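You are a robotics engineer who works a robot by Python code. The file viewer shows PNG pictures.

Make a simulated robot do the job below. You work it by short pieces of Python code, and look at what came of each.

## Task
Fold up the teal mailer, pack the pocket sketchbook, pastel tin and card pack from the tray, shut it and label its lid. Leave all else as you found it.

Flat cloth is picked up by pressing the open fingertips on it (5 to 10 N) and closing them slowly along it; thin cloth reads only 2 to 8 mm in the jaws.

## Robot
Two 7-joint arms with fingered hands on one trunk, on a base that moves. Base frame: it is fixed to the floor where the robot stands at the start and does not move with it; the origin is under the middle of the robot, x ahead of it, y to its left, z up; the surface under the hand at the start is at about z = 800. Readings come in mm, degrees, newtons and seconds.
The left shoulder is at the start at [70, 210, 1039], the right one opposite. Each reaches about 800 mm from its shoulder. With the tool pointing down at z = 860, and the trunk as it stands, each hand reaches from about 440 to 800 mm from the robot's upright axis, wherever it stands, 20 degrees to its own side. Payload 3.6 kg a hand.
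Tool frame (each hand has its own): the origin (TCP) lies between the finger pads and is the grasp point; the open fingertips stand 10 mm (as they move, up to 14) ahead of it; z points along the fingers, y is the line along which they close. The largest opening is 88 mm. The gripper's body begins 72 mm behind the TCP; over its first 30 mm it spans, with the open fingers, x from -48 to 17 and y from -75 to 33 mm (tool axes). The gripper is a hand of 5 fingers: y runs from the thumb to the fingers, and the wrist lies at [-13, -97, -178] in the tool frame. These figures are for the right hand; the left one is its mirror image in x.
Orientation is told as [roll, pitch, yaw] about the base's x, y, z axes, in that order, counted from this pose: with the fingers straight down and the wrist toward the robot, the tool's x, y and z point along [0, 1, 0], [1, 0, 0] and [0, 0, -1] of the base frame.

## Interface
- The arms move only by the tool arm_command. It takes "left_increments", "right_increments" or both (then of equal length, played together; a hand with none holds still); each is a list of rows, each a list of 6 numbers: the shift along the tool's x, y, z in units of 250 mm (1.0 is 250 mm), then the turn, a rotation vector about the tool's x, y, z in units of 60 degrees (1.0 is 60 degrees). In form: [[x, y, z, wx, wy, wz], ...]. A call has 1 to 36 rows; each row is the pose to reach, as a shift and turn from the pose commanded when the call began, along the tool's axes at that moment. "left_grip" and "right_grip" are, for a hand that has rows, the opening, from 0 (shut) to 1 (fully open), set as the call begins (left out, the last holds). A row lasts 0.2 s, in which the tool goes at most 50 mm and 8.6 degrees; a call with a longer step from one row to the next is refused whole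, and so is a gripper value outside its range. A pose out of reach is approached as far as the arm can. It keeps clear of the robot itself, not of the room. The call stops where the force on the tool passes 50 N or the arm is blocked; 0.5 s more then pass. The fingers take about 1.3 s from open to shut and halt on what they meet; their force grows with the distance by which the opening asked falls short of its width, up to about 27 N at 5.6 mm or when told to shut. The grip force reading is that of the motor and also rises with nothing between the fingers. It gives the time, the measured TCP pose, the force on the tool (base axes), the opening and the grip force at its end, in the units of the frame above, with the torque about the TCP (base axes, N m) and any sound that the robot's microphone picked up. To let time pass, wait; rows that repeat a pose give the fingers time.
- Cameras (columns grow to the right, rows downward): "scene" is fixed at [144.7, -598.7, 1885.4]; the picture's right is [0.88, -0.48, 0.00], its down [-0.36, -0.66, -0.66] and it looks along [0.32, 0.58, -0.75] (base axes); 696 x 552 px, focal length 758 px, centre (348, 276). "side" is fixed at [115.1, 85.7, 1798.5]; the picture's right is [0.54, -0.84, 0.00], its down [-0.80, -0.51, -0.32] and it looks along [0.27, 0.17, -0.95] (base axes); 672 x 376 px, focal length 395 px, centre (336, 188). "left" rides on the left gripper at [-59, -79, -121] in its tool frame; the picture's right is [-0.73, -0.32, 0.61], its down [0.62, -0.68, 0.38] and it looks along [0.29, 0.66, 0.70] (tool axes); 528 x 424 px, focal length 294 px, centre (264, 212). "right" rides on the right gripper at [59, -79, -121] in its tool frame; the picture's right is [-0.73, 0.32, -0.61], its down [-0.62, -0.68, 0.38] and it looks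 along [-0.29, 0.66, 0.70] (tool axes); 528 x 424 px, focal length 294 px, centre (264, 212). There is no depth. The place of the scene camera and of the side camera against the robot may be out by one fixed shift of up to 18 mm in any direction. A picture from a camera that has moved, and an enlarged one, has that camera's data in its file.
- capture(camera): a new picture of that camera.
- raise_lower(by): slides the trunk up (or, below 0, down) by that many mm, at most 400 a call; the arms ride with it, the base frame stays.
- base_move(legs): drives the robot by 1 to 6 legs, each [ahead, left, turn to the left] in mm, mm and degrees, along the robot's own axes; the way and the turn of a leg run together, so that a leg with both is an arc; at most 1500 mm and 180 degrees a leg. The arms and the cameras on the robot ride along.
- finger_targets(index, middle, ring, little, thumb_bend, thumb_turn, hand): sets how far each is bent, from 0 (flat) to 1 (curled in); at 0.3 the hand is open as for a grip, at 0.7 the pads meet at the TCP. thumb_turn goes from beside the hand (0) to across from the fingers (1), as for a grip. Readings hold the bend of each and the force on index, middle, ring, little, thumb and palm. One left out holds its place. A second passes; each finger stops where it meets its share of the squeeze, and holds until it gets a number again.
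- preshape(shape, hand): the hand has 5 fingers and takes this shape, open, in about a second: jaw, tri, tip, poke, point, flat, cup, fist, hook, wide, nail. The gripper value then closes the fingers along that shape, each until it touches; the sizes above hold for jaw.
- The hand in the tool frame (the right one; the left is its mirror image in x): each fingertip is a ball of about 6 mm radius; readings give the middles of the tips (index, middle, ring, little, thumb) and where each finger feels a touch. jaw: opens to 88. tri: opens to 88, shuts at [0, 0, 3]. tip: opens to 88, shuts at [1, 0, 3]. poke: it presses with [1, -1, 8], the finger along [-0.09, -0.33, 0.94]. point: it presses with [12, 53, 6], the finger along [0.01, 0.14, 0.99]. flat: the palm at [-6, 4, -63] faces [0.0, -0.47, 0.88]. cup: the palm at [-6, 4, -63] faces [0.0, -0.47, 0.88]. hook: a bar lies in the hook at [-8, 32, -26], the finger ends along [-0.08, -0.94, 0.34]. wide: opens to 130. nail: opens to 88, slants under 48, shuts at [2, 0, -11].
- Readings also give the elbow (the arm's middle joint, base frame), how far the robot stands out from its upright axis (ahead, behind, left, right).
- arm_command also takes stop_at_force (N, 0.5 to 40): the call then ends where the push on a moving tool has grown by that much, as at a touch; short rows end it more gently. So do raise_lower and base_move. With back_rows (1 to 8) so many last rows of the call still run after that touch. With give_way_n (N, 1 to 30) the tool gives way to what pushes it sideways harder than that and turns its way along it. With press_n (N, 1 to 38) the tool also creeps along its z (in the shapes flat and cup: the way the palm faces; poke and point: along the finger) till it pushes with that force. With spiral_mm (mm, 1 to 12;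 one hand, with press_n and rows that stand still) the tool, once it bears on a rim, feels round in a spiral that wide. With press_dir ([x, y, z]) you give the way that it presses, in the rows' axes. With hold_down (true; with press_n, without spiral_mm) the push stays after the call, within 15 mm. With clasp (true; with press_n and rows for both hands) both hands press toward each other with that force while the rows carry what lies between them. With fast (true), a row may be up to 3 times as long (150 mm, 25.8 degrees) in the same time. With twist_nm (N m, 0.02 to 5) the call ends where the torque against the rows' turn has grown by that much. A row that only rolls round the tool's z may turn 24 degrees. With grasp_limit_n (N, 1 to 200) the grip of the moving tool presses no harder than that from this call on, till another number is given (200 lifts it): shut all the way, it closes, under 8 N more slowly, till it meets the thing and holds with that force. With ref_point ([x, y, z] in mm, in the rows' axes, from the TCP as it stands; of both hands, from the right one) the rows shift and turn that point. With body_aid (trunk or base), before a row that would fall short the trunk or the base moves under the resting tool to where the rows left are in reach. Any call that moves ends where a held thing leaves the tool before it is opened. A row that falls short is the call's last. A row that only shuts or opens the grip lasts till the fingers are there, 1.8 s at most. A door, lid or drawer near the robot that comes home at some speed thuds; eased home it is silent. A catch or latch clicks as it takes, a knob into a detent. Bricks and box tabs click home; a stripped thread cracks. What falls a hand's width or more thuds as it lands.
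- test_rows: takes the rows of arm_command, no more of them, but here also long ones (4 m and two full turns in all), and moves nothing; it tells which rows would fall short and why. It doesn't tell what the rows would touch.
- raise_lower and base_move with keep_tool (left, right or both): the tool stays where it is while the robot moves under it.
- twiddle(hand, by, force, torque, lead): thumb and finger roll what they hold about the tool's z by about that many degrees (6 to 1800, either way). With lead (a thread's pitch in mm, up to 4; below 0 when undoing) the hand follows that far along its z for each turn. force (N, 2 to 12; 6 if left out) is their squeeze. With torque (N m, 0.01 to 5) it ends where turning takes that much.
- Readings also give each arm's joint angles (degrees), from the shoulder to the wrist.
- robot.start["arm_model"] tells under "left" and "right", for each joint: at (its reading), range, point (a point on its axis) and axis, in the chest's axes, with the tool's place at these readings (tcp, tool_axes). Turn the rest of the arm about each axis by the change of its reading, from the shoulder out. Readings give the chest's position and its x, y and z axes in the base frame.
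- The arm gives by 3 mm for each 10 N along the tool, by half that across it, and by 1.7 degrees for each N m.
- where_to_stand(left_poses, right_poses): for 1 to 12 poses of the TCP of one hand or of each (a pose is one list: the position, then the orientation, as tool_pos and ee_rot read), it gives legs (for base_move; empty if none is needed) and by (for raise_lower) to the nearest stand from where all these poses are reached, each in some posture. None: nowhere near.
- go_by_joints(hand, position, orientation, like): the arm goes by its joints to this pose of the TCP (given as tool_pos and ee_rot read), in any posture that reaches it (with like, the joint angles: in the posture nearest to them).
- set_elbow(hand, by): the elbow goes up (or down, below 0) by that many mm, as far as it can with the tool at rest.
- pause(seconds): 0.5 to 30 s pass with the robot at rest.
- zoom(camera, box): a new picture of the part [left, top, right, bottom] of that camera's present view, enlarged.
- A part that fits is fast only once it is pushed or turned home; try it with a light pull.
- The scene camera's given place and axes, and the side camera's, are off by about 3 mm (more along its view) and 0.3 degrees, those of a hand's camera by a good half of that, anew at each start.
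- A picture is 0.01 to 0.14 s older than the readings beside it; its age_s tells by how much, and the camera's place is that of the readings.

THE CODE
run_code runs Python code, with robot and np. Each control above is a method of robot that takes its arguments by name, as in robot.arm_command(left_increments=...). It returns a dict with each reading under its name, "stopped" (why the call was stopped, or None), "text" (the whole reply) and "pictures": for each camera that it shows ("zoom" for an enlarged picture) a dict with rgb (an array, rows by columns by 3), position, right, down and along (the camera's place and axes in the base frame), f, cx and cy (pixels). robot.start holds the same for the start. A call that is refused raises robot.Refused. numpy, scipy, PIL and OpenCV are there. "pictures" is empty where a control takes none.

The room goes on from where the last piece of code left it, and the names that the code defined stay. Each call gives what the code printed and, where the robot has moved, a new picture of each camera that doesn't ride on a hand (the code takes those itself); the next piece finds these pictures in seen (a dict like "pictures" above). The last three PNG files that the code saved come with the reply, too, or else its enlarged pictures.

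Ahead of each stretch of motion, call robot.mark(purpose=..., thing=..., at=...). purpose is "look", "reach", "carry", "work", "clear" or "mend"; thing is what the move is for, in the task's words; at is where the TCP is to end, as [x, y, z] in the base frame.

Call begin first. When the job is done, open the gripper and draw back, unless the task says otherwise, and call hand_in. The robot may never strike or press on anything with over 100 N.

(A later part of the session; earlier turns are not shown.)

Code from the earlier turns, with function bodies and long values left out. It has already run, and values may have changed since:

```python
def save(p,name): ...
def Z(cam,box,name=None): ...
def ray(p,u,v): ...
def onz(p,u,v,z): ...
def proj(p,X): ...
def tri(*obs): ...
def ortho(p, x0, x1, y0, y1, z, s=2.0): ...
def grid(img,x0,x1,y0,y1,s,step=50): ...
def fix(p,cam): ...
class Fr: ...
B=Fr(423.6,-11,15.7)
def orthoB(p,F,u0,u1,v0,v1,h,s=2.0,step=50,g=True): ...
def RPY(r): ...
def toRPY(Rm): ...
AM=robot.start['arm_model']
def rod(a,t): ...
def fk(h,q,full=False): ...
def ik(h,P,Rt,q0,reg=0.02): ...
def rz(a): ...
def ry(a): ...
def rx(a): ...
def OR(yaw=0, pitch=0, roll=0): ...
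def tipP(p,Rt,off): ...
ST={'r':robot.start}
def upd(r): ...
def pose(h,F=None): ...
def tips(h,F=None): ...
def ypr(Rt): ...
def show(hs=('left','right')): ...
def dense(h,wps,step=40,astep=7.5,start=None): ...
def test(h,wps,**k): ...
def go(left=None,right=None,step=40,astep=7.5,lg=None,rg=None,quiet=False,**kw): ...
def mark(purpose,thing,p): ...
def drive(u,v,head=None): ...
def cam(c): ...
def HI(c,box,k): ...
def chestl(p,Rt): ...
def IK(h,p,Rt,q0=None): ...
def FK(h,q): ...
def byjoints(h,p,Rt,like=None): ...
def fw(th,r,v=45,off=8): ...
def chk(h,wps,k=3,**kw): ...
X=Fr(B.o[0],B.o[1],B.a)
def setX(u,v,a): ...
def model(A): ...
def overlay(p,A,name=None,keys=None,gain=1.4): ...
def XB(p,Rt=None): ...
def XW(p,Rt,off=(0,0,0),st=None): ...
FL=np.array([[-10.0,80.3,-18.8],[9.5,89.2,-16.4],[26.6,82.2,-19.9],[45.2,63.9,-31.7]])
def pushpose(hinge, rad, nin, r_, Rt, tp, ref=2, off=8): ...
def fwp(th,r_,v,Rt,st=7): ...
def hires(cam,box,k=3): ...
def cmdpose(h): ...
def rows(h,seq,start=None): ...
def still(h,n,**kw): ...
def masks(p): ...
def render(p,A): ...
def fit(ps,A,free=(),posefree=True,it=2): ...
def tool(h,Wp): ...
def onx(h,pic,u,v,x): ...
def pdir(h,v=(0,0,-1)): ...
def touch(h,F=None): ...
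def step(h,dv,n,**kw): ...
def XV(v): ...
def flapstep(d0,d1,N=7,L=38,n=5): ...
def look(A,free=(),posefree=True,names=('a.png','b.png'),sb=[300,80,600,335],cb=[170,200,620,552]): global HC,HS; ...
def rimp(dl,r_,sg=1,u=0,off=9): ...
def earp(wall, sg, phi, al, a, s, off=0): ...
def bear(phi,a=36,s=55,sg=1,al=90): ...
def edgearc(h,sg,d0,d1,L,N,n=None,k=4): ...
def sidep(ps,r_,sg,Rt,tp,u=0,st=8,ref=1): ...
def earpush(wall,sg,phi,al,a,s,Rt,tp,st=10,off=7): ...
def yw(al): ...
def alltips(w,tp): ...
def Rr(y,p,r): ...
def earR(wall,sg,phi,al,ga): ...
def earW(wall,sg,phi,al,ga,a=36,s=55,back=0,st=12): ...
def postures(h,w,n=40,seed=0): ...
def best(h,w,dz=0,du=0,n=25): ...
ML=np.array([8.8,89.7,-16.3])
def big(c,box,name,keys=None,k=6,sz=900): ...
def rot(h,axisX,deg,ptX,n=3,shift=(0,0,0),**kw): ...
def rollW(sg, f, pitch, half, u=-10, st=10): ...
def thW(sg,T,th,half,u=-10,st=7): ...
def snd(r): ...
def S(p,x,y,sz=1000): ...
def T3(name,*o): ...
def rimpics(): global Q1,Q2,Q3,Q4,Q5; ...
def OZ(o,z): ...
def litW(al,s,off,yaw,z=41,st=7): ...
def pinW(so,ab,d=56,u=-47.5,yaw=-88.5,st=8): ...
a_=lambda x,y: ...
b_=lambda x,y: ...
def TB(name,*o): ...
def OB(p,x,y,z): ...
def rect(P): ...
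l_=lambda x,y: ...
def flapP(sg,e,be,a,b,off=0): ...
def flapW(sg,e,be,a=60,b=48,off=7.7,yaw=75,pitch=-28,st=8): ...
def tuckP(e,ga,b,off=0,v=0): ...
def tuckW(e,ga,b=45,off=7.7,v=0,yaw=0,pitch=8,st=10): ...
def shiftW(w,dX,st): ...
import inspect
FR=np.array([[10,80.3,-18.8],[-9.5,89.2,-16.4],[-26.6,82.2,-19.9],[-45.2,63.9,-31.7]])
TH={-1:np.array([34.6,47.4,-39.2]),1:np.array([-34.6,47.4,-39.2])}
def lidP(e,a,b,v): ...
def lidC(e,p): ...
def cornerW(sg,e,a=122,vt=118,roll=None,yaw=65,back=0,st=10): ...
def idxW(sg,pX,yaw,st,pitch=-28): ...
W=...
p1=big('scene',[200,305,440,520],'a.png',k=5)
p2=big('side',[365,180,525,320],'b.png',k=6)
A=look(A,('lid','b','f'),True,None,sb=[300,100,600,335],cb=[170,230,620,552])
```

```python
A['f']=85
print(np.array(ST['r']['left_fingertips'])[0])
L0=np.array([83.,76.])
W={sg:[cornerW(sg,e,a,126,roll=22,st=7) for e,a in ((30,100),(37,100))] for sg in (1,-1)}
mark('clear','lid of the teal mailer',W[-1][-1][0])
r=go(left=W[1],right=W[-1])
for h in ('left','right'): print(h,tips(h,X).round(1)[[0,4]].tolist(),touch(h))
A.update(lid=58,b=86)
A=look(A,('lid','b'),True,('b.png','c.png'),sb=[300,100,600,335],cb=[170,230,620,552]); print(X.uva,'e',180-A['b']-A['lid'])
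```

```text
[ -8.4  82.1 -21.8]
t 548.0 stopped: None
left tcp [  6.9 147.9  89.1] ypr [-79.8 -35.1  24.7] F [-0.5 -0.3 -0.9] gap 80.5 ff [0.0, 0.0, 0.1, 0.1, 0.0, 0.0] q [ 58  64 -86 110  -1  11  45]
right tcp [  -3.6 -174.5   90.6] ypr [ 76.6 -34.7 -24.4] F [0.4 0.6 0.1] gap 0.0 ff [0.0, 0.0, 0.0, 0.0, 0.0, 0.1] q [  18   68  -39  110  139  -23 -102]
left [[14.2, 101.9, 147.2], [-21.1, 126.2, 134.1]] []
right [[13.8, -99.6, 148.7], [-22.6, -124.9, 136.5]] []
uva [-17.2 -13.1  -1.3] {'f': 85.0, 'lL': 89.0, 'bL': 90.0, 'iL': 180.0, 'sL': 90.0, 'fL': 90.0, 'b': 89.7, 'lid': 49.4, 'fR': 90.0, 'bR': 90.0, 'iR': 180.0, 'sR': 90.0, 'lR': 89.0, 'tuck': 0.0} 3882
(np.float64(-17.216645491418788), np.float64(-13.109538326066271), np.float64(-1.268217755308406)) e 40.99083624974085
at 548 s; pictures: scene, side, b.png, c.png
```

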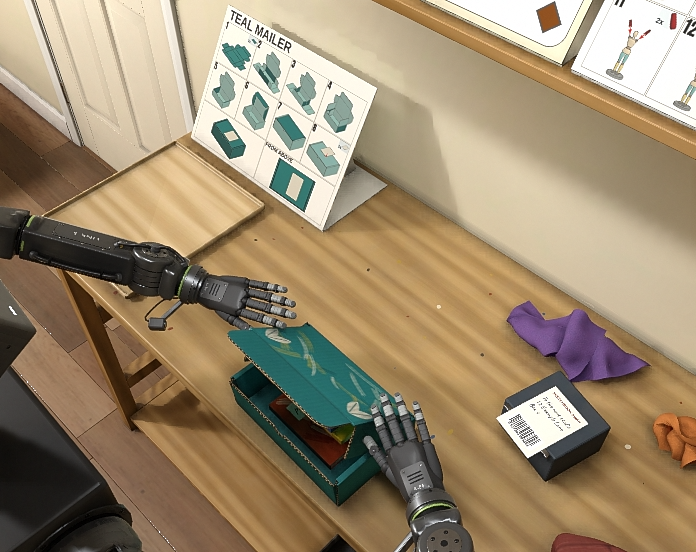

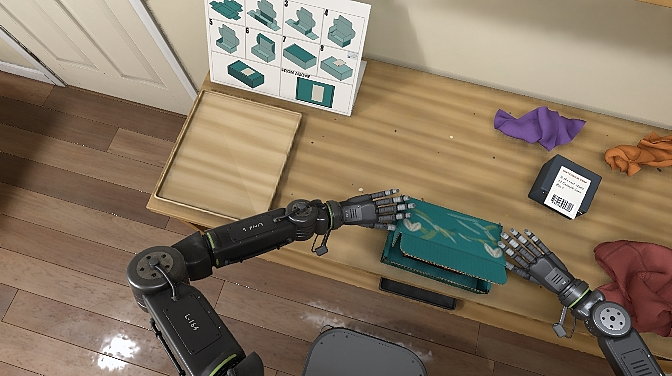

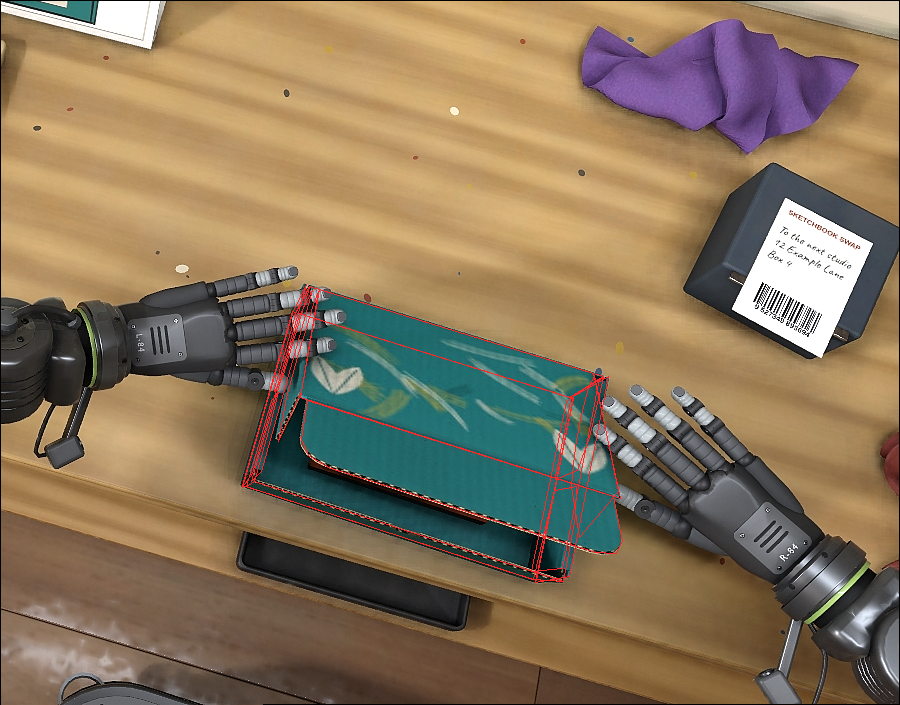

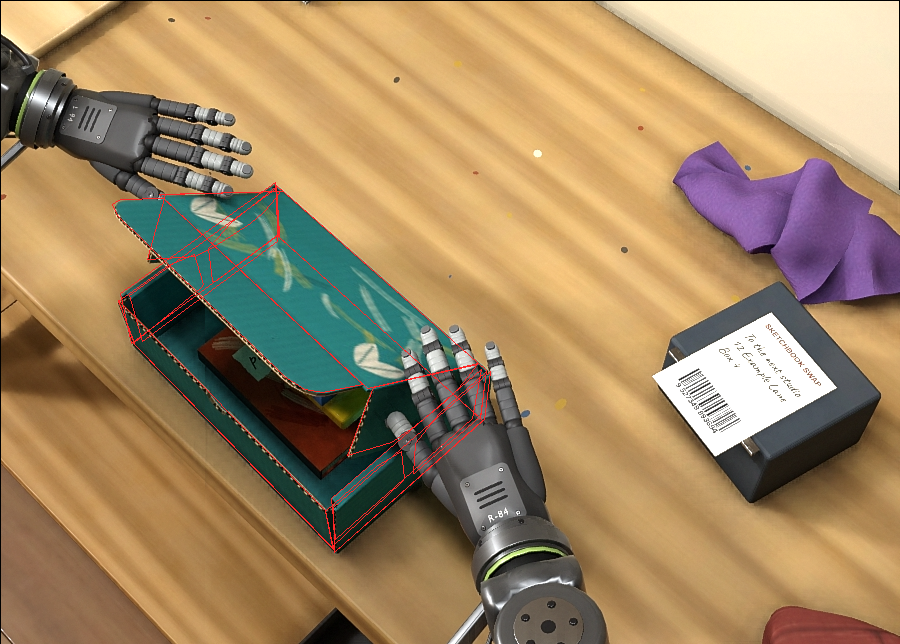

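```python
L0=np.array([79.,76.])
def tuckW(e,ga,b=50,off=7.7,v=10,yaw=25,pitch=10,st=10):
    p0=tuckP(e,ga,b,0,v); f=np.radians(e-ga); no=np.array([np.sin(f),0,np.cos(f)])
    Rt=OR(yaw,pitch); o=FR[:3]@Rt.T; p=p0-o[1]; pen=(-((p+o-p0)@no)).max()
    return XB(p+(pen+off)*no,Rt)+(st,)
def tipsW(w,O): return np.array([X.l(B.w(w[0]+w[1]@o)) for o in O])
def tuckC(e,ga,p):
    c=tuckP(e,ga,0); f=np.radians(e-ga); q=p-c; return np.array([q@[-np.cos(f),0,np.sin(f)],q@[np.sin(f),0,np.cos(f)],p[1]])
TS=[(41,0,48,12),(36.5,0,48,12),(36.5,20,50,12),(36.5,40,50,9),(36.5,60,50,5),(36.5,80,48,0),(36.5,102,46,-5),(20,100,36,-8)]
for e,ga,b,pi in TS:
    w=tuckW(e,ga,b,pitch=pi); T=tipsW(w,np.vstack([FR,TH[-1]])); print(e,ga,[tuckC(e,ga,t).round().tolist() for t in T], T[1].round())
sh=np.array([120,0,0])
q=None
for e,ga,b,pi in TS:
    w=tuckW(e,ga,b,pitch=pi); q,er,_=IK('right',w[0]+sh,w[1],q); print(q.round(),round(er,1))
wc=XW(np.array([-46,107.5,83.5]),OR(-55,-24),ML); print(tipsW(wc,np.vstack([FL,TH[1],[-59,-79,-121],[13,-97,-178]])).round())
print(IK('left',wc[0]+sh,wc[1]))
for h in ('left','right'):
    p,Rt=pose(h); print(IK(h,p+sh,Rt))
print(drive(-610,18))
```

```text
41 0 [[63.0, 8.0, 24.0], [48.0, 15.0, 10.0], [50.0, 20.0, -8.0], [65.0, 27.0, -31.0], [107.0, 4.0, 35.0]] [-66.  10. 221.]
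36.5 0 [[63.0, 8.0, 24.0], [48.0, 14.0, 10.0], [50.0, 19.0, -8.0], [64.0, 27.0, -31.0], [108.0, 8.0, 35.0]] [-77.  10. 209.]
36.5 20 [[66.0, 8.0, 24.0], [50.0, 8.0, 10.0], [50.0, 13.0, -8.0], [60.0, 26.0, -31.0], [108.0, 23.0, 35.0]] [-92.  10. 191.]
36.5 40 [[66.0, 12.0, 24.0], [50.0, 8.0, 10.0], [48.0, 12.0, -8.0], [54.0, 27.0, -32.0], [101.0, 40.0, 34.0]] [-97.  10. 174.]
36.5 60 [[63.0, 17.0, 24.0], [50.0, 8.0, 10.0], [47.0, 11.0, -8.0], [49.0, 26.0, -32.0], [90.0, 54.0, 33.0]] [-96.  10. 156.]
36.5 80 [[58.0, 21.0, 24.0], [48.0, 8.0, 10.0], [45.0, 10.0, -8.0], [43.0, 24.0, -33.0], [73.0, 63.0, 32.0]] [-87.  10. 142.]
36.5 102 [[51.0, 23.0, 24.0], [46.0, 8.0, 10.0], [43.0, 8.0, -9.0], [38.0, 21.0, -34.0], [53.0, 69.0, 32.0]] [-73.  10. 130.]
20 100 [[38.0, 24.0, 24.0], [36.0, 8.0, 10.0], [33.0, 8.0, -9.0], [26.0, 19.0, -34.0], [30.0, 69.0, 31.0]] [-82.  10.  95.]
[ 116.   35. -107.  119.   85.  -65.   63.] 0.2
[ 117.   35. -111.  122.   83.  -63.   66.] 0.0
[ 117.   34. -113.  126.   80.  -62.   71.] 0.0
[ 114.   35. -115.  129.   70.  -61.   77.] 0.0
[ 110.   36. -116.  132.   59.  -61.   83.] 0.0
[ 104.   37. -117.  132.   46.  -61.   87.] 0.0
[  98.   38. -117.  131.   35.  -61.   89.] 0.0
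[  88.   38. -117.  131.   21.  -64.   93.] 0.0
[[ -67.  105.   82.]
 [ -46.  108.   83.]
 [ -36.  125.   84.]
 [ -33.  153.   87.]
 [-109.  122.   87.]
 [-214.  230.  111.]
 [-178.  303.  155.]]
(array([  78.51541316,   57.00432535, -113.93966171,  104.42388787,
         10.11833111,    3.04356023,   62.08510887]), np.float64(0.006572206783709412), np.float64(0.005712045163523262))
(array([ 68.42671079,  46.98940681, -91.48214983,  78.58147582,
        -3.42605236,  25.33583513,  53.58677214]), np.float64(0.0065582066033873215), np.float64(0.0025471322880413405))
(array([ 39.49872553,  48.31108215, -45.14713069,  79.89728546,
       128.75027762, -38.46002697, -96.0923526 ]), np.float64(0.007058521751657832), np.float64(0.0023066651714066704))
[-119.45760830113852, -5.417609342255616, -0.10000000000000142]
at 548 s; pictures: none, as the robot has not moved
```

```python
def tuckW(e,ga,b=50,off=7.7,v=10,yaw=45,pitch=0,st=10):
    p0=tuckP(e,ga,b,0,v); f=np.radians(e-ga); no=np.array([np.sin(f),0,np.cos(f)])
    Rt=OR(yaw,pitch); o=FR@Rt.T; d=-(o@no); wt=np.exp((d-d.max())/3); wt/=wt.sum(); p=p0-wt@o; p[1]=v-o[1,1]; pen=(-((p+o-p0)@no)).max()
    return XB(p+(pen+off)*no,Rt)+(st,)
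for yaw,shx in ((45,140),(55,140),(45,170)):
    sh=np.array([shx,0,0]); print('yaw',yaw,shx)
    TS=[(41,0,55,5),(36.5,0,55,5),(36.5,20,55,3),(36.5,40,52,0),(36.5,60,50,-3),(36.5,80,48,-6),(36.5,102,46,-9),(20,100,36,-12)]
    p,Rt=pose('right'); q,_,_=IK('right',p+sh,Rt)
    w=tuckW(41,0,55,pitch=5,yaw=yaw)
    for pp,RR in dense('right',[w],20,5): q,er,_=IK('right',pp+sh,RR,q)
    for e,ga,b,pi in TS:
        w=tuckW(e,ga,b,pitch=pi,yaw=yaw); q,er,_=IK('right',w[0]+sh,w[1],q); T=tipsW(w,np.vstack([FR,TH[-1]]))
        print(e,ga,q.round(),round(er,1),[tuckC(e,ga,t).round().astype(int).tolist() for t in T])
print(AM['right']['range'])
```

```text
yaw 45 140
41 0 [ 98.  45. -93. 114.  81. -62.  29.] 0.0 [[56, 8, 18], [38, 18, 10], [36, 26, -7], [44, 37, -32], [100, -1, 13]]
36.5 0 [ 99.  46. -96. 117.  79. -60.  32.] 0.0 [[56, 8, 18], [38, 17, 10], [34, 25, -7], [42, 36, -32], [101, 3, 13]]
36.5 20 [ 97.  48. -97. 122.  73. -57.  36.] 0.0 [[61, 8, 18], [41, 11, 10], [35, 16, -7], [38, 29, -33], [106, 18, 13]]
36.5 40 [ 93.  50. -98. 127.  65. -54.  41.] 0.0 [[70, 11, 17], [50, 8, 10], [43, 11, -7], [42, 23, -33], [109, 34, 12]]
36.5 60 [ 88.  52. -99. 128.  56. -51.  44.] 0.0 [[71, 18, 17], [54, 8, 10], [46, 8, -7], [42, 18, -34], [102, 51, 11]]
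36.5 80 [ 83.  52. -99. 127.  49. -47.  45.] 0.0 [[67, 25, 17], [53, 10, 10], [46, 8, -7], [40, 15, -34], [86, 67, 10]]
36.5 102 [ 79.  52. -98. 124.  44. -43.  46.] 0.0 [[59, 32, 17], [52, 13, 10], [47, 8, -7], [39, 12, -35], [63, 77, 9]]
20 100 [ 69.  53. -96. 123.  31. -39.  50.] 0.0 [[44, 34, 17], [41, 14, 10], [38, 8, -7], [30, 10, -35], [39, 79, 9]]
yaw 55 140
41 0 [ 95.  46. -90. 109.  89. -61.  11.] 0.0 [[55, 8, 14], [38, 19, 10], [33, 29, -5], [37, 42, -30], [99, 0, 3]]
36.5 0 [ 95.  47. -92. 112.  87. -59.  13.] 0.0 [[56, 8, 14], [37, 18, 10], [31, 27, -5], [35, 41, -30], [100, 4, 3]]
36.5 20 [ 94.  50. -94. 117.  83. -55.  17.] 0.0 [[61, 8, 14], [40, 11, 10], [31, 17, -5], [30, 31, -31], [104, 18, 2]]
36.5 40 [ 90.  53. -95. 122.  76. -51.  20.] 0.0 [[72, 11, 14], [51, 8, 10], [41, 11, -6], [35, 22, -31], [109, 34, 1]]
36.5 60 [ 85.  54. -95. 123.  69. -46.  22.] 0.0 [[75, 19, 14], [56, 9, 10], [46, 8, -6], [38, 16, -32], [104, 52, 0]]
36.5 80 [ 81.  55. -95. 122.  64. -41.  22.] 0.0 [[72, 28, 14], [57, 12, 10], [48, 8, -6], [39, 12, -32], [89, 68, -1]]
36.5 102 [ 77.  54. -95. 119.  61. -36.  21.] 0.0 [[64, 35, 14], [56, 16, 10], [50, 8, -6], [41, 8, -33], [68, 78, -1]]
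20 100 [ 68.  55. -94. 118.  50. -30.  24.] 0.0 [[48, 40, 14], [45, 19, 10], [41, 10, -6], [33, 8, -33], [42, 83, -2]]
yaw 45 170
41 0 [ 97.  42. -92. 107.  83. -61.  24.] 0.0 [[56, 8, 18], [38, 18, 10], [36, 26, -7], [44, 37, -32], [100, -1, 13]]
36.5 0 [ 97.  43. -95. 110.  82. -59.  26.] 0.0 [[56, 8, 18], [38, 17, 10], [34, 25, -7], [42, 36, -32], [101, 3, 13]]
36.5 20 [ 96.  46. -97. 115.  76. -56.  31.] 0.0 [[61, 8, 18], [41, 11, 10], [35, 16, -7], [38, 29, -33], [106, 18, 13]]
36.5 40 [ 92.  48. -97. 120.  68. -53.  36.] 0.0 [[70, 11, 17], [50, 8, 10], [43, 11, -7], [42, 23, -33], [109, 34, 12]]
36.5 60 [ 88.  49. -98. 121.  60. -49.  39.] 0.0 [[71, 18, 17], [54, 8, 10], [46, 8, -7], [42, 18, -34], [102, 51, 11]]
36.5 80 [ 83.  50. -97. 120.  54. -45.  40.] 0.0 [[67, 25, 17], [53, 10, 10], [46, 8, -7], [40, 15, -34], [86, 67, 10]]
36.5 102 [ 79.  50. -96. 117.  49. -41.  40.] 0.0 [[59, 32, 17], [52, 13, 10], [47, 8, -7], [39, 12, -35], [63, 77, 9]]
20 100 [ 70.  50. -94. 116.  37. -36.  44.] 0.0 [[44, 34, 17], [41, 14, 10], [38, 8, -7], [30, 10, -35], [39, 79, 9]]
[[-66.0, 170.0], [-23.0, 147.0], [-147.0, 147.0], [2.0, 144.0], [-164.0, 164.0], [-81.0, 81.0], [-172.0, 172.0]]
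at 548 s; pictures: none, as the robot has not moved
```

```python
w0=tuckW(41,0,55,off=11,pitch=5,yaw=48,st=12)
mark('reach','tuck flap of the teal mailer',w0[0])
r=upd(robot.base_move(legs=[drive(-630,18)],keep_tool='both')); show(); print(r['robot x, y, heading'])
for h in ('left','right'): print(h,tips(h,X).round(1)[[0,4]].tolist(),touch(h))
p,Rt=pose('right')
wa=(p+XV([0,-14,30]),Rt,20)
Rm=ry(-8)@OR(58,-14)
wb=XW(np.array([-15,-95,232.]),Rm,FR[0],st=35)
wc_=shiftW(w0,[2,-25,20],30)
for w in (wa,wb,wc_,w0): print([lidC(41,t).round().astype(int).tolist() for t in tipsW(w,np.vstack([FR[:2],TH[-1],[-6,4,-63],[59,-79,-121]]))])
chk('right',[wa,wb,wc_,w0],k=2); test('right',[wa,wb,wc_,w0])
A=look(A,('lid',),True,None,sb=[300,100,600,335],cb=[170,230,620,552]); print(X.uva,'e',180-A['b']-A['lid'])
```

```text
t 552.4 stopped: None
left tcp [  6.2 148.7  87.5] ypr [-79.7 -34.5  24.7] F [-0.7 -0.1 -0.3] gap 0.0 ff [0.0, 0.0, 0.0, 0.0, 0.0, 0.0] q [ 71  45 -94  74  -1  28  53]
right tcp [  -2.1 -175.6   90.2] ypr [ 76.5 -34.8 -24.4] F [0.8 0.8 0.6] gap 0.0 ff [0.2, 0.0, 0.0, 0.0, 0.0, 0.0] q [ 44  46 -49  75 131 -39 -98]
[-189.7, -166.9, 15.6]
left [[13.8, 101.8, 145.6], [-21.2, 126.5, 132.2]] []
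right [[14.1, -101.7, 145.5], [-21.8, -125.8, 136.1]] []
[[115, -34, -115], [107, -54, -115], [135, -1, -140], [128, -15, -202], [186, 69, -265]]
[[173, -56, -95], [159, -72, -98], [209, -33, -113], [212, -48, -175], [309, 7, -221]]
[[224, -27, -8], [206, -38, -15], [268, -19, -15], [284, -42, -73], [403, -25, -87]]
[[212, -11, 17], [195, -22, 10], [257, -3, 10], [273, -25, -48], [391, -9, -62]]
[  -2. -183.  105.] [ 44.  46. -46.  75. 128. -41. -95.] 0.0
[ -17. -186.  138.] [ 49.  52. -50.  84. 120. -38. -76.] 0.0
[ -46. -178.  173.] [ 58.  58. -57.  96. 102. -41. -43.] 0.0
[ -76. -157.  199.] [ 66.  58. -61. 104.  88. -51. -17.] 0.0
[-107. -122.  215.] [ 76.  54. -67. 110.  82. -62.   3.] 0.0
[-138.  -86.  232.] [ 91.  48. -80. 112.  85. -69.  19.] 0.0
[-139.  -70.  218.] [ 94.  45. -86. 112.  84. -65.  22.] 0.0
right 14 every row is in reach
right fingertips at the last pose, as now bent (base frame): [[334.0, -30.0, 1023.0], [356.0, -30.0, 1021.0], [369.0, -45.0, 1024.0], [377.0, -69.0, 1036.0], [299.0, -45.0, 1047.0]]
uva [-17.6 -13.9  -1.1] {'f': 85.0, 'lL': 89.0, 'bL': 90.0, 'iL': 180.0, 'sL': 90.0, 'fL': 90.0, 'b': 89.7, 'lid': 49.4, 'fR': 90.0, 'bR': 90.0, 'iR': 180.0, 'sR': 90.0, 'lR': 89.0, 'tuck': 0.0} 4199
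(np.float64(-17.63252785533868), np.float64(-13.893261717923622), np.float64(-1.1050298977199553)) e 40.972507858072504
at 552 s; pictures: scene, side, 2229_zoom.png, 2230_zoom.png, 2231_zoom.png
```

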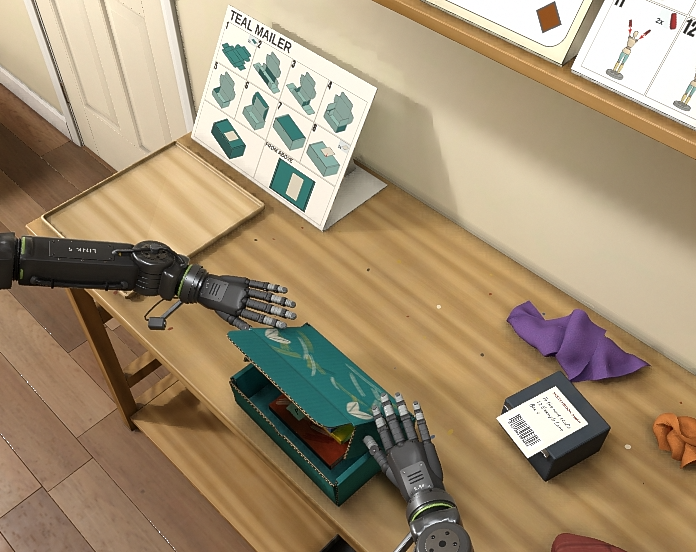

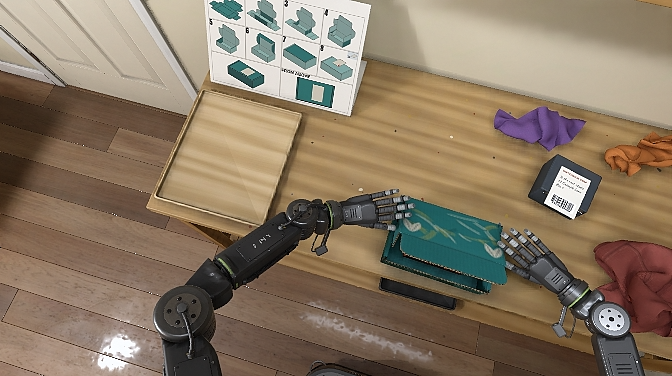

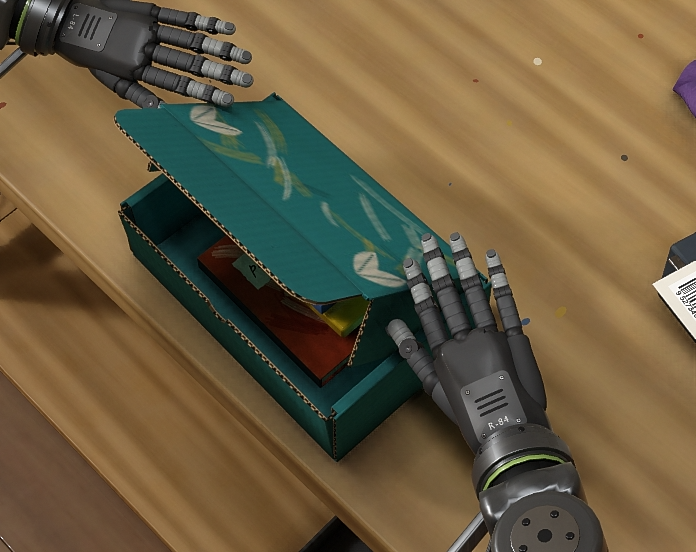

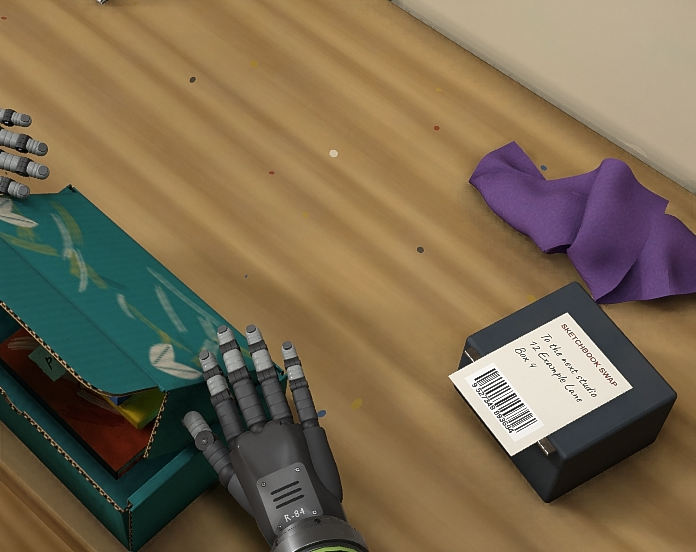

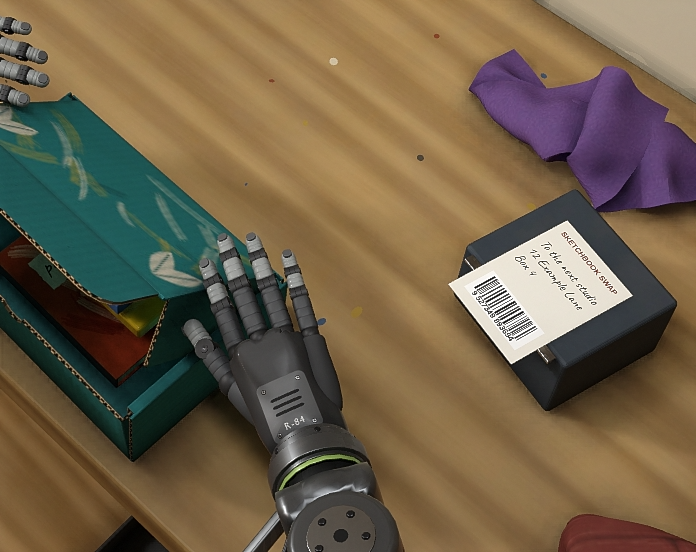

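```python
w0=tuckW(41,0,55,off=11,pitch=5,yaw=48,st=12)
p,Rt=pose('right')
wa=(p+XV([0,-14,30]),Rt,20); wb=XW(np.array([-15,-95,232.]),ry(-8)@OR(58,-14),FR[0],st=35); wc_=shiftW(w0,[2,-25,20],30)
pl,Rl=pose('left')
Rc=OR(-55,-24)
wl=[(pl+XV([0,26,6]),Rl,14), XW(np.array([-30,140,120.]),ry(-10)@OR(-60,-26),ML,st=16), XW(np.array([-55,132,90.]),Rc,ML,st=14), XW(np.array([-46,107.5,87.]),Rc,ML,st=8)]
mark('reach','tuck flap and left rim of the teal mailer',w0[0])
r=go(left=wl,right=[wa,wb,wc_,w0])
print(tips('left',X).round(1)); print([tuckC(41,0,t).round().tolist() for t in tips('right',X)])
A=look(A,('lid',),True,('b.png','c.png'),sb=[300,100,600,335],cb=[170,230,620,552]); print(X.uva,'e',180-A['b']-A['lid'])
save(cam('left'),'a.png')
```

```text
t 556.2 stopped: None
left tcp [-111.   151.7   35.9] ypr [-56. -24.  -0.] F [ 0.8 -0.1  1. ] gap 0.0 ff [0.1, 0.1, 0.0, 0.0, 0.0, 0.0] q [  80   56 -114  101    0    5   74]
right tcp [-140.1  -61.5  212.9] ypr [46.7  5.1 -0.2] F [ 0.7  0.4 -0.2] gap 0.0 ff [0.0, 0.0, 0.0, 0.0, 0.0, 0.0] q [ 88  44 -80 113  79 -69  23]
[[ -67.   105.6   83.9]
 [ -44.8  107.7   86.5]
 [ -36.2  124.1   86.9]
 [ -31.7  151.6   90.5]
 [-108.7  121.9   91.3]]
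[[57.0, 13.0, 18.0], [40.0, 22.0, 11.0], [35.0, 32.0, -7.0], [42.0, 41.0, -32.0], [101.0, 5.0, 11.0]]
uva [-17.7 -13.7  -1.1] {'f': 85.0, 'lL': 89.0, 'bL': 90.0, 'iL': 180.0, 'sL': 90.0, 'fL': 90.0, 'b': 89.7, 'lid': 50.1, 'fR': 90.0, 'bR': 90.0, 'iR': 180.0, 'sR': 90.0, 'lR': 89.0, 'tuck': 0.0} 3182
(np.float64(-17.703610897058905), np.float64(-13.743687013271053), np.float64(-1.097464750642513)) e 40.249745474655434
at 556 s; pictures: scene, side, b.png, c.png, a.png
```

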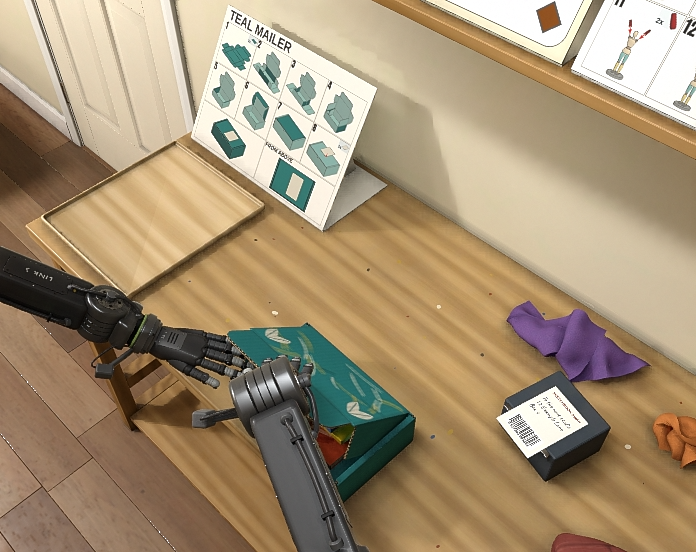

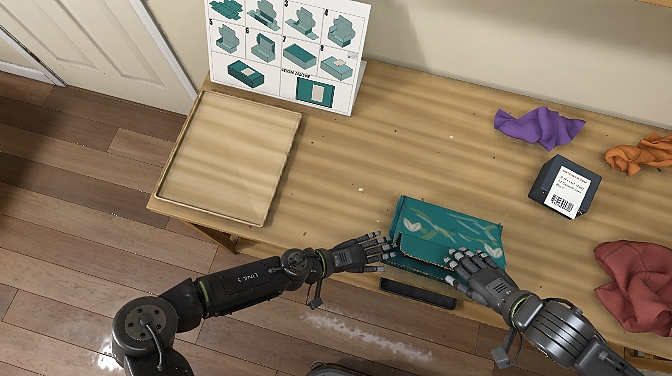

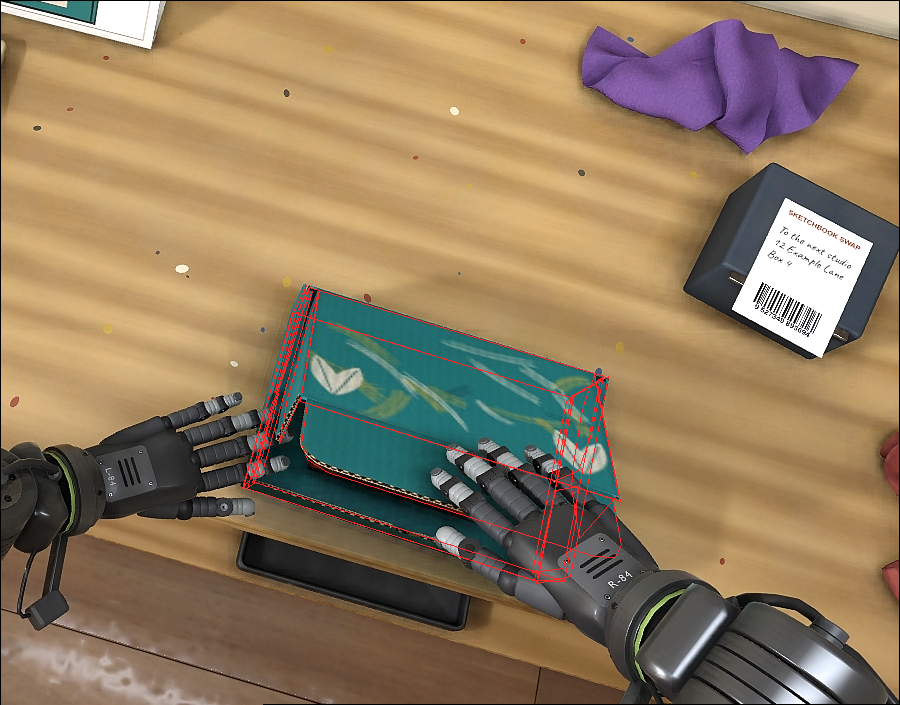

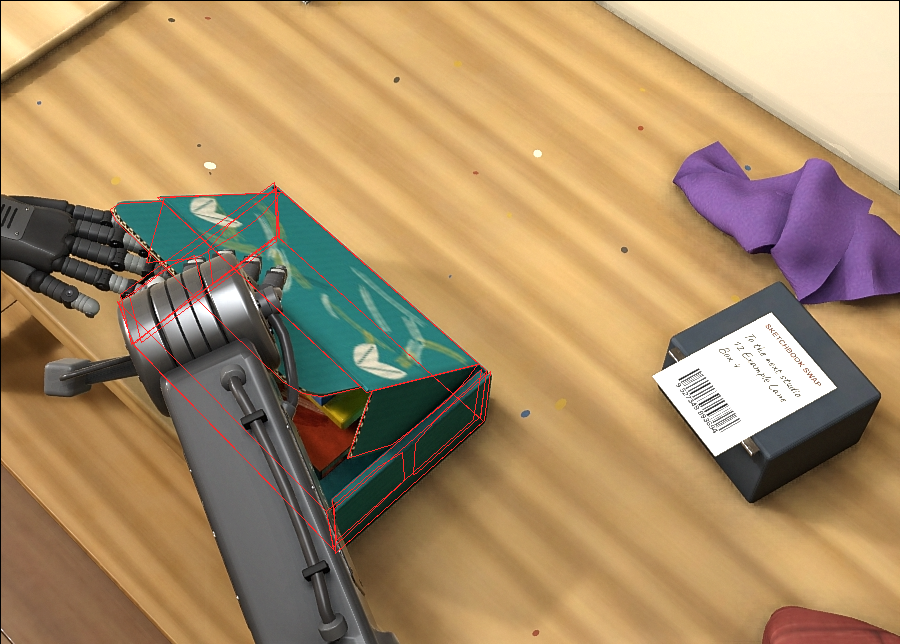

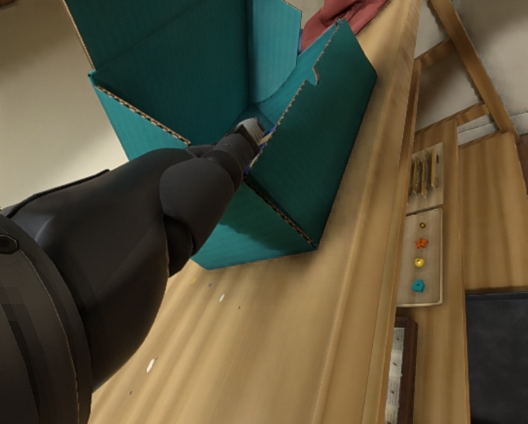

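```python
from scipy.spatial.transform import Rotation as Rot_
s=np.array([np.cos(np.radians(-55)),np.sin(np.radians(-55)),0])
for sgn in (1,-1):
    R2=Rot_.from_rotvec(s*np.radians(5*sgn)).as_matrix()@Rc
    if ((R2@(FL[0]-FL[1]))[2])>((Rc@(FL[0]-FL[1]))[2]): Rc2=R2
w=XW(np.array([-45,107.5,83.5]),Rc2,ML,st=3); print(tipsW(w,np.vstack([FL,TH[1]])).round(1))
mark('work','left rim of the teal mailer (hold down)',w[0])
r=go(left=[w],press_n=9,press_dir=pdir('left'),hold_down=True)
print(tips('left',X).round(1),touch('left'))
```

```text
[[ -66.   104.5   83.6]
 [ -44.7  108.3   83.3]
 [ -35.2  124.5   82.2]
 [ -32.2  152.9   83.9]
 [-107.7  122.2   91. ]]
t 557.3 stopped: None
left tcp [-113.5  150.2   28.3] ypr [-53.7 -24.2  -5.6] F [-1.3  1.2  1.5] gap 0.0 ff [0.0, 0.2, 2.0, 0.0, 0.1, 0.0] q [  78   55 -113   98    2    9   76]
[[ -65.4  105.7   81.2]
 [ -43.6  108.8   78.2]
 [ -34.   125.4   80.2]
 [ -30.4  152.8   78.9]
 [-107.1  123.4   86.6]] [None, None, [-33.9, 124.3, 76.8], None, None]
at 557 s; pictures: scene, side
```

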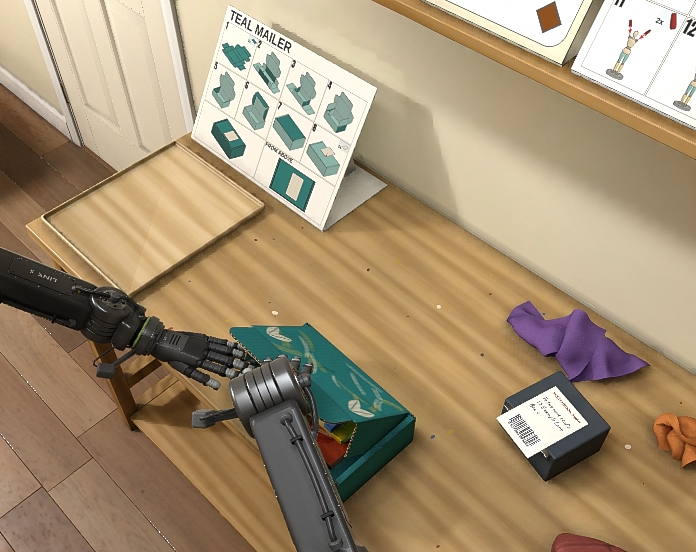

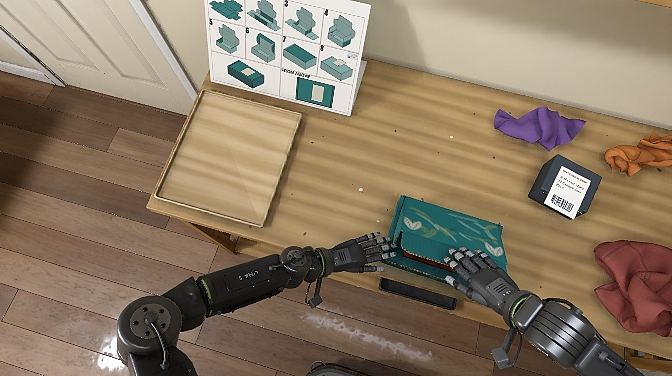

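```python
r=upd(robot.pause(seconds=0.5)); show()
print(tips('left',X).round(1),touch('left')); print(touch('right'))
A=look(A,('lid',),True,None,sb=[300,100,600,335],cb=[170,230,620,552]); print(X.uva,'e',180-A['b']-A['lid'])
big('side',[350,215,430,285],'a.png',k=6); big('scene',[195,315,285,405],'b.png',k=6); save(cam('right'),'c.png')
```

```text
t 557.8 stopped: None
left tcp [-113.5  150.1   28.4] ypr [-53.7 -24.4  -5.4] F [0.1 0.2 4.1] gap 0.0 ff [1.7, 0.6, 2.5, 0.0, 0.0, 0.2] q [  77   55 -113   98    2    9   75]
right tcp [-140.4  -61.5  213.3] ypr [46.7  5.1 -0.2] F [0.3 0.6 0.6] gap 0.0 ff [0.4, 0.0, 0.0, 0.0, 0.1, 0.0] q [ 88  44 -80 113  79 -69  23]
[[ -65.8  105.7   81. ]
 [ -45.2  108.4   80.2]
 [ -33.6  125.1   80.6]
 [ -30.7  152.9   79.3]
 [-107.3  123.4   86.7]] [[-73.1, 118.1, 77.0], [-49.5, 117.8, 77.5], [-34.4, 124.3, 76.9], None, None]
[[-76.6, 17.2, 222.3], None, None, None, None]
uva [-17.7 -13.   -1.1] {'f': 85.0, 'lL': 89.0, 'bL': 90.0, 'iL': 180.0, 'sL': 90.0, 'fL': 90.0, 'b': 89.7, 'lid': 47.8, 'fR': 90.0, 'bR': 90.0, 'iR': 180.0, 'sR': 90.0, 'lR': 89.0, 'tuck': 0.0} 3453
(np.float64(-17.660690483019806), np.float64(-12.974846700908861), np.float64(-1.0890472006691367)) e 42.58688886439524
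at 558 s; pictures: scene, side, a.png, b.png, c.png
```

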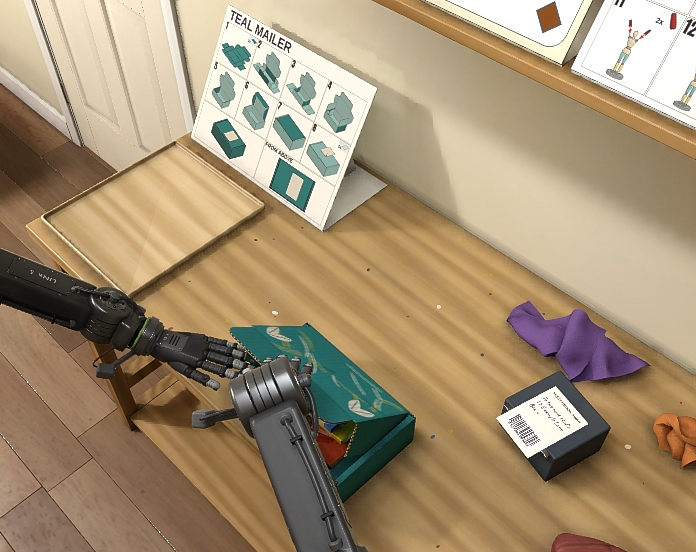

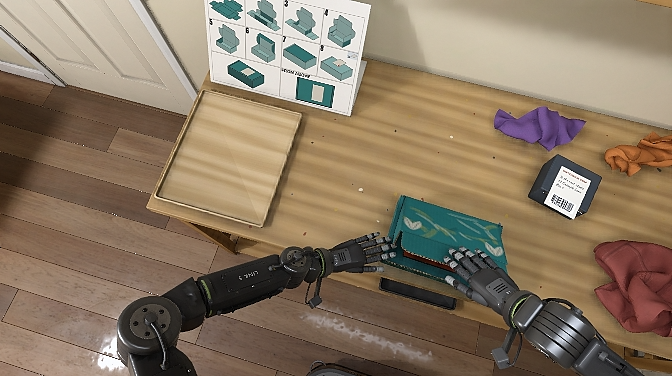

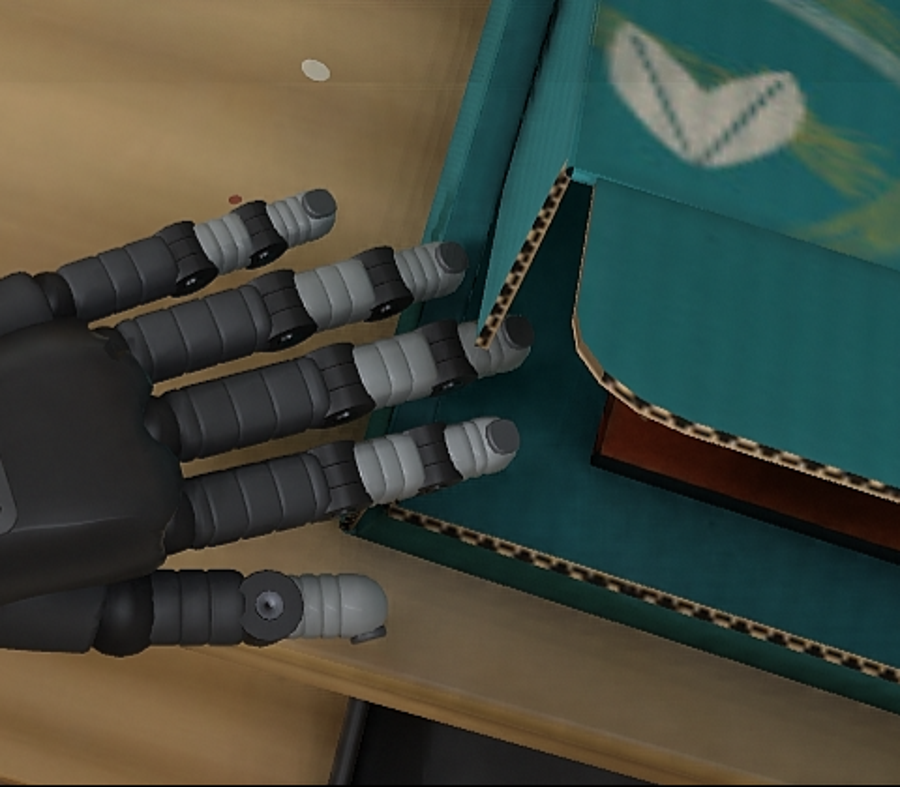

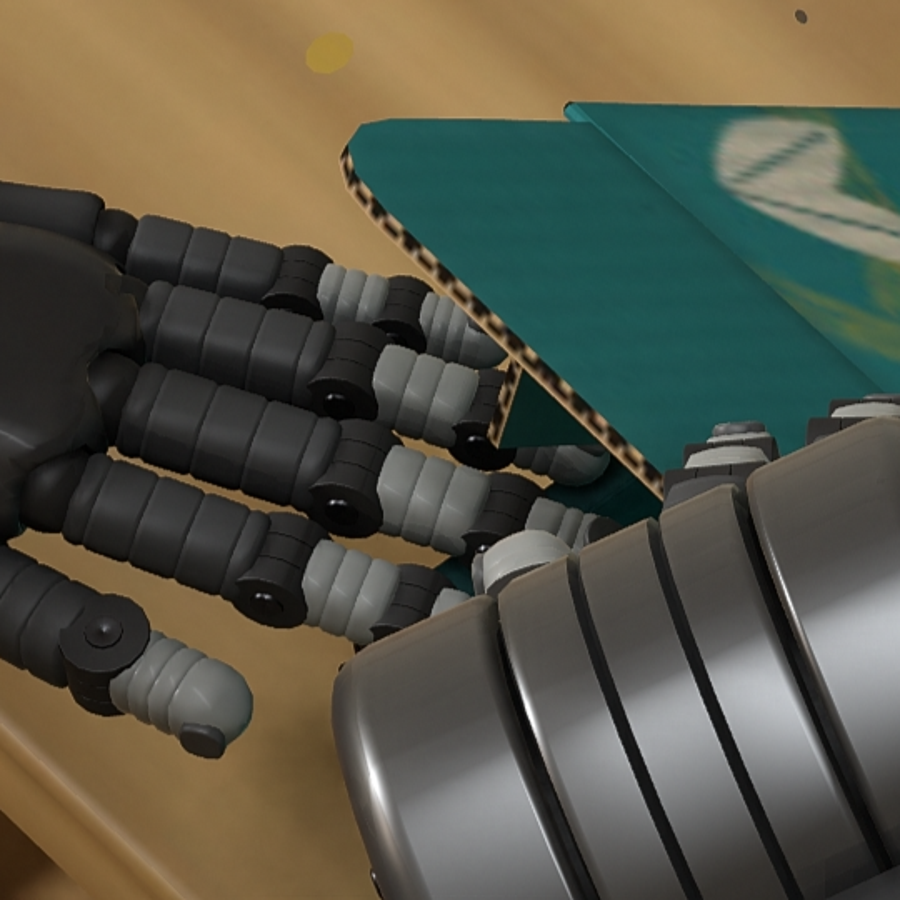

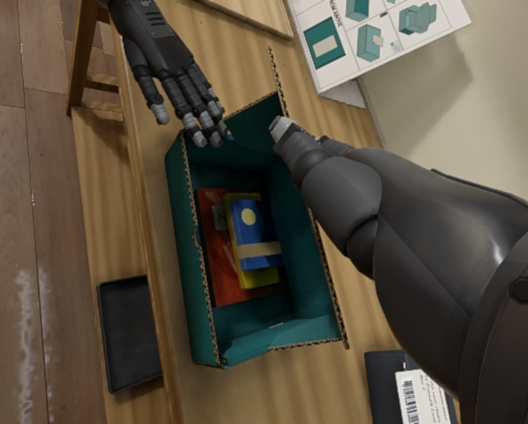

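```python
r=still('left',4,press_n=10,press_dir=pdir('left'),hold_down=True); print(tips('left',X).round(1),touch('left'))
TS=[(38,0,55,5),(35,0,54,5),(35,12,54,4),(35,25,54,2)]
W=[tuckW(e,ga,b,pitch=pi,yaw=48,st=7) for e,ga,b,pi in TS]
mark('work','tuck flap of the teal mailer',W[-1][0])
r=go(right=W,stop_at_force=9); show(('left',)); print(touch('left'),touch('right'))
A.update(lid=55,tuck=22)
A=look(A,('lid','tuck'),True,('b.png','c.png'),sb=[300,100,600,335],cb=[170,230,620,552]); print(X.uva,'e',180-A['b']-A['lid']); save(cam('right'),'a.png')
```

```text
t 559.3 stopped: None
left tcp [-113.7  148.9   25.7] ypr [-53.7 -24.9  -5.4] F [ 0.6 -0.2 10.7] gap 0.0 ff [3.3, 1.0, 5.6, 0.0, 0.1, 0.0] q [  76   55 -111   98    2   10   74]
[[ -66.5  104.6   80.2]
 [ -45.6  106.8   78.2]
 [ -34.1  124.6   79.6]
 [ -31.1  151.2   77. ]
 [-107.8  121.8   84.2]] [[-72.9, 116.7, 78.1], [-53.3, 117.9, 76.5], [-34.2, 122.5, 75.6], None, None]
t 562.3 stopped: None
right tcp [-174.4  -58.7  169.3] ypr [46.8  1.6  0.4] F [ 3.2 -0.7  3.4] gap 0.0 ff [3.7, 0.3, 0.0, 0.0, 0.0, 0.1] q [ 83  49 -83 123  69 -62  31]
t 562.3 stopped: None
left tcp [-112.5  149.5   22.7] ypr [-54.  -25.4  -5.2] F [-0.  1.  9.] gap 80.6 ff [0.6, 16.7, 7.9, 0.0, 0.0, 0.1] q [  75   55 -110   97    2   10   74]
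[[-71.8, 115.9, 76.7], [-49.0, 114.0, 79.6], [-32.9, 119.7, 75.0], None, None] [[-108.7, 19.5, 186.4], [-90.6, 11.4, 178.9], None, None, None]
uva [-23.7 -17.6  -4. ] {'f': 85.0, 'lL': 89.0, 'bL': 90.0, 'iL': 180.0, 'sL': 90.0, 'fL': 90.0, 'b': 89.7, 'lid': 57.3, 'fR': 90.0, 'bR': 90.0, 'iR': 180.0, 'sR': 90.0, 'lR': 89.0, 'tuck': 9.5} 1987
(np.float64(-23.739725060017264), np.float64(-17.649928678245367), np.float64(-4.0480420115072135)) e 33.00356760949295
at 562 s; pictures: scene, side, b.png, c.png, a.png
```

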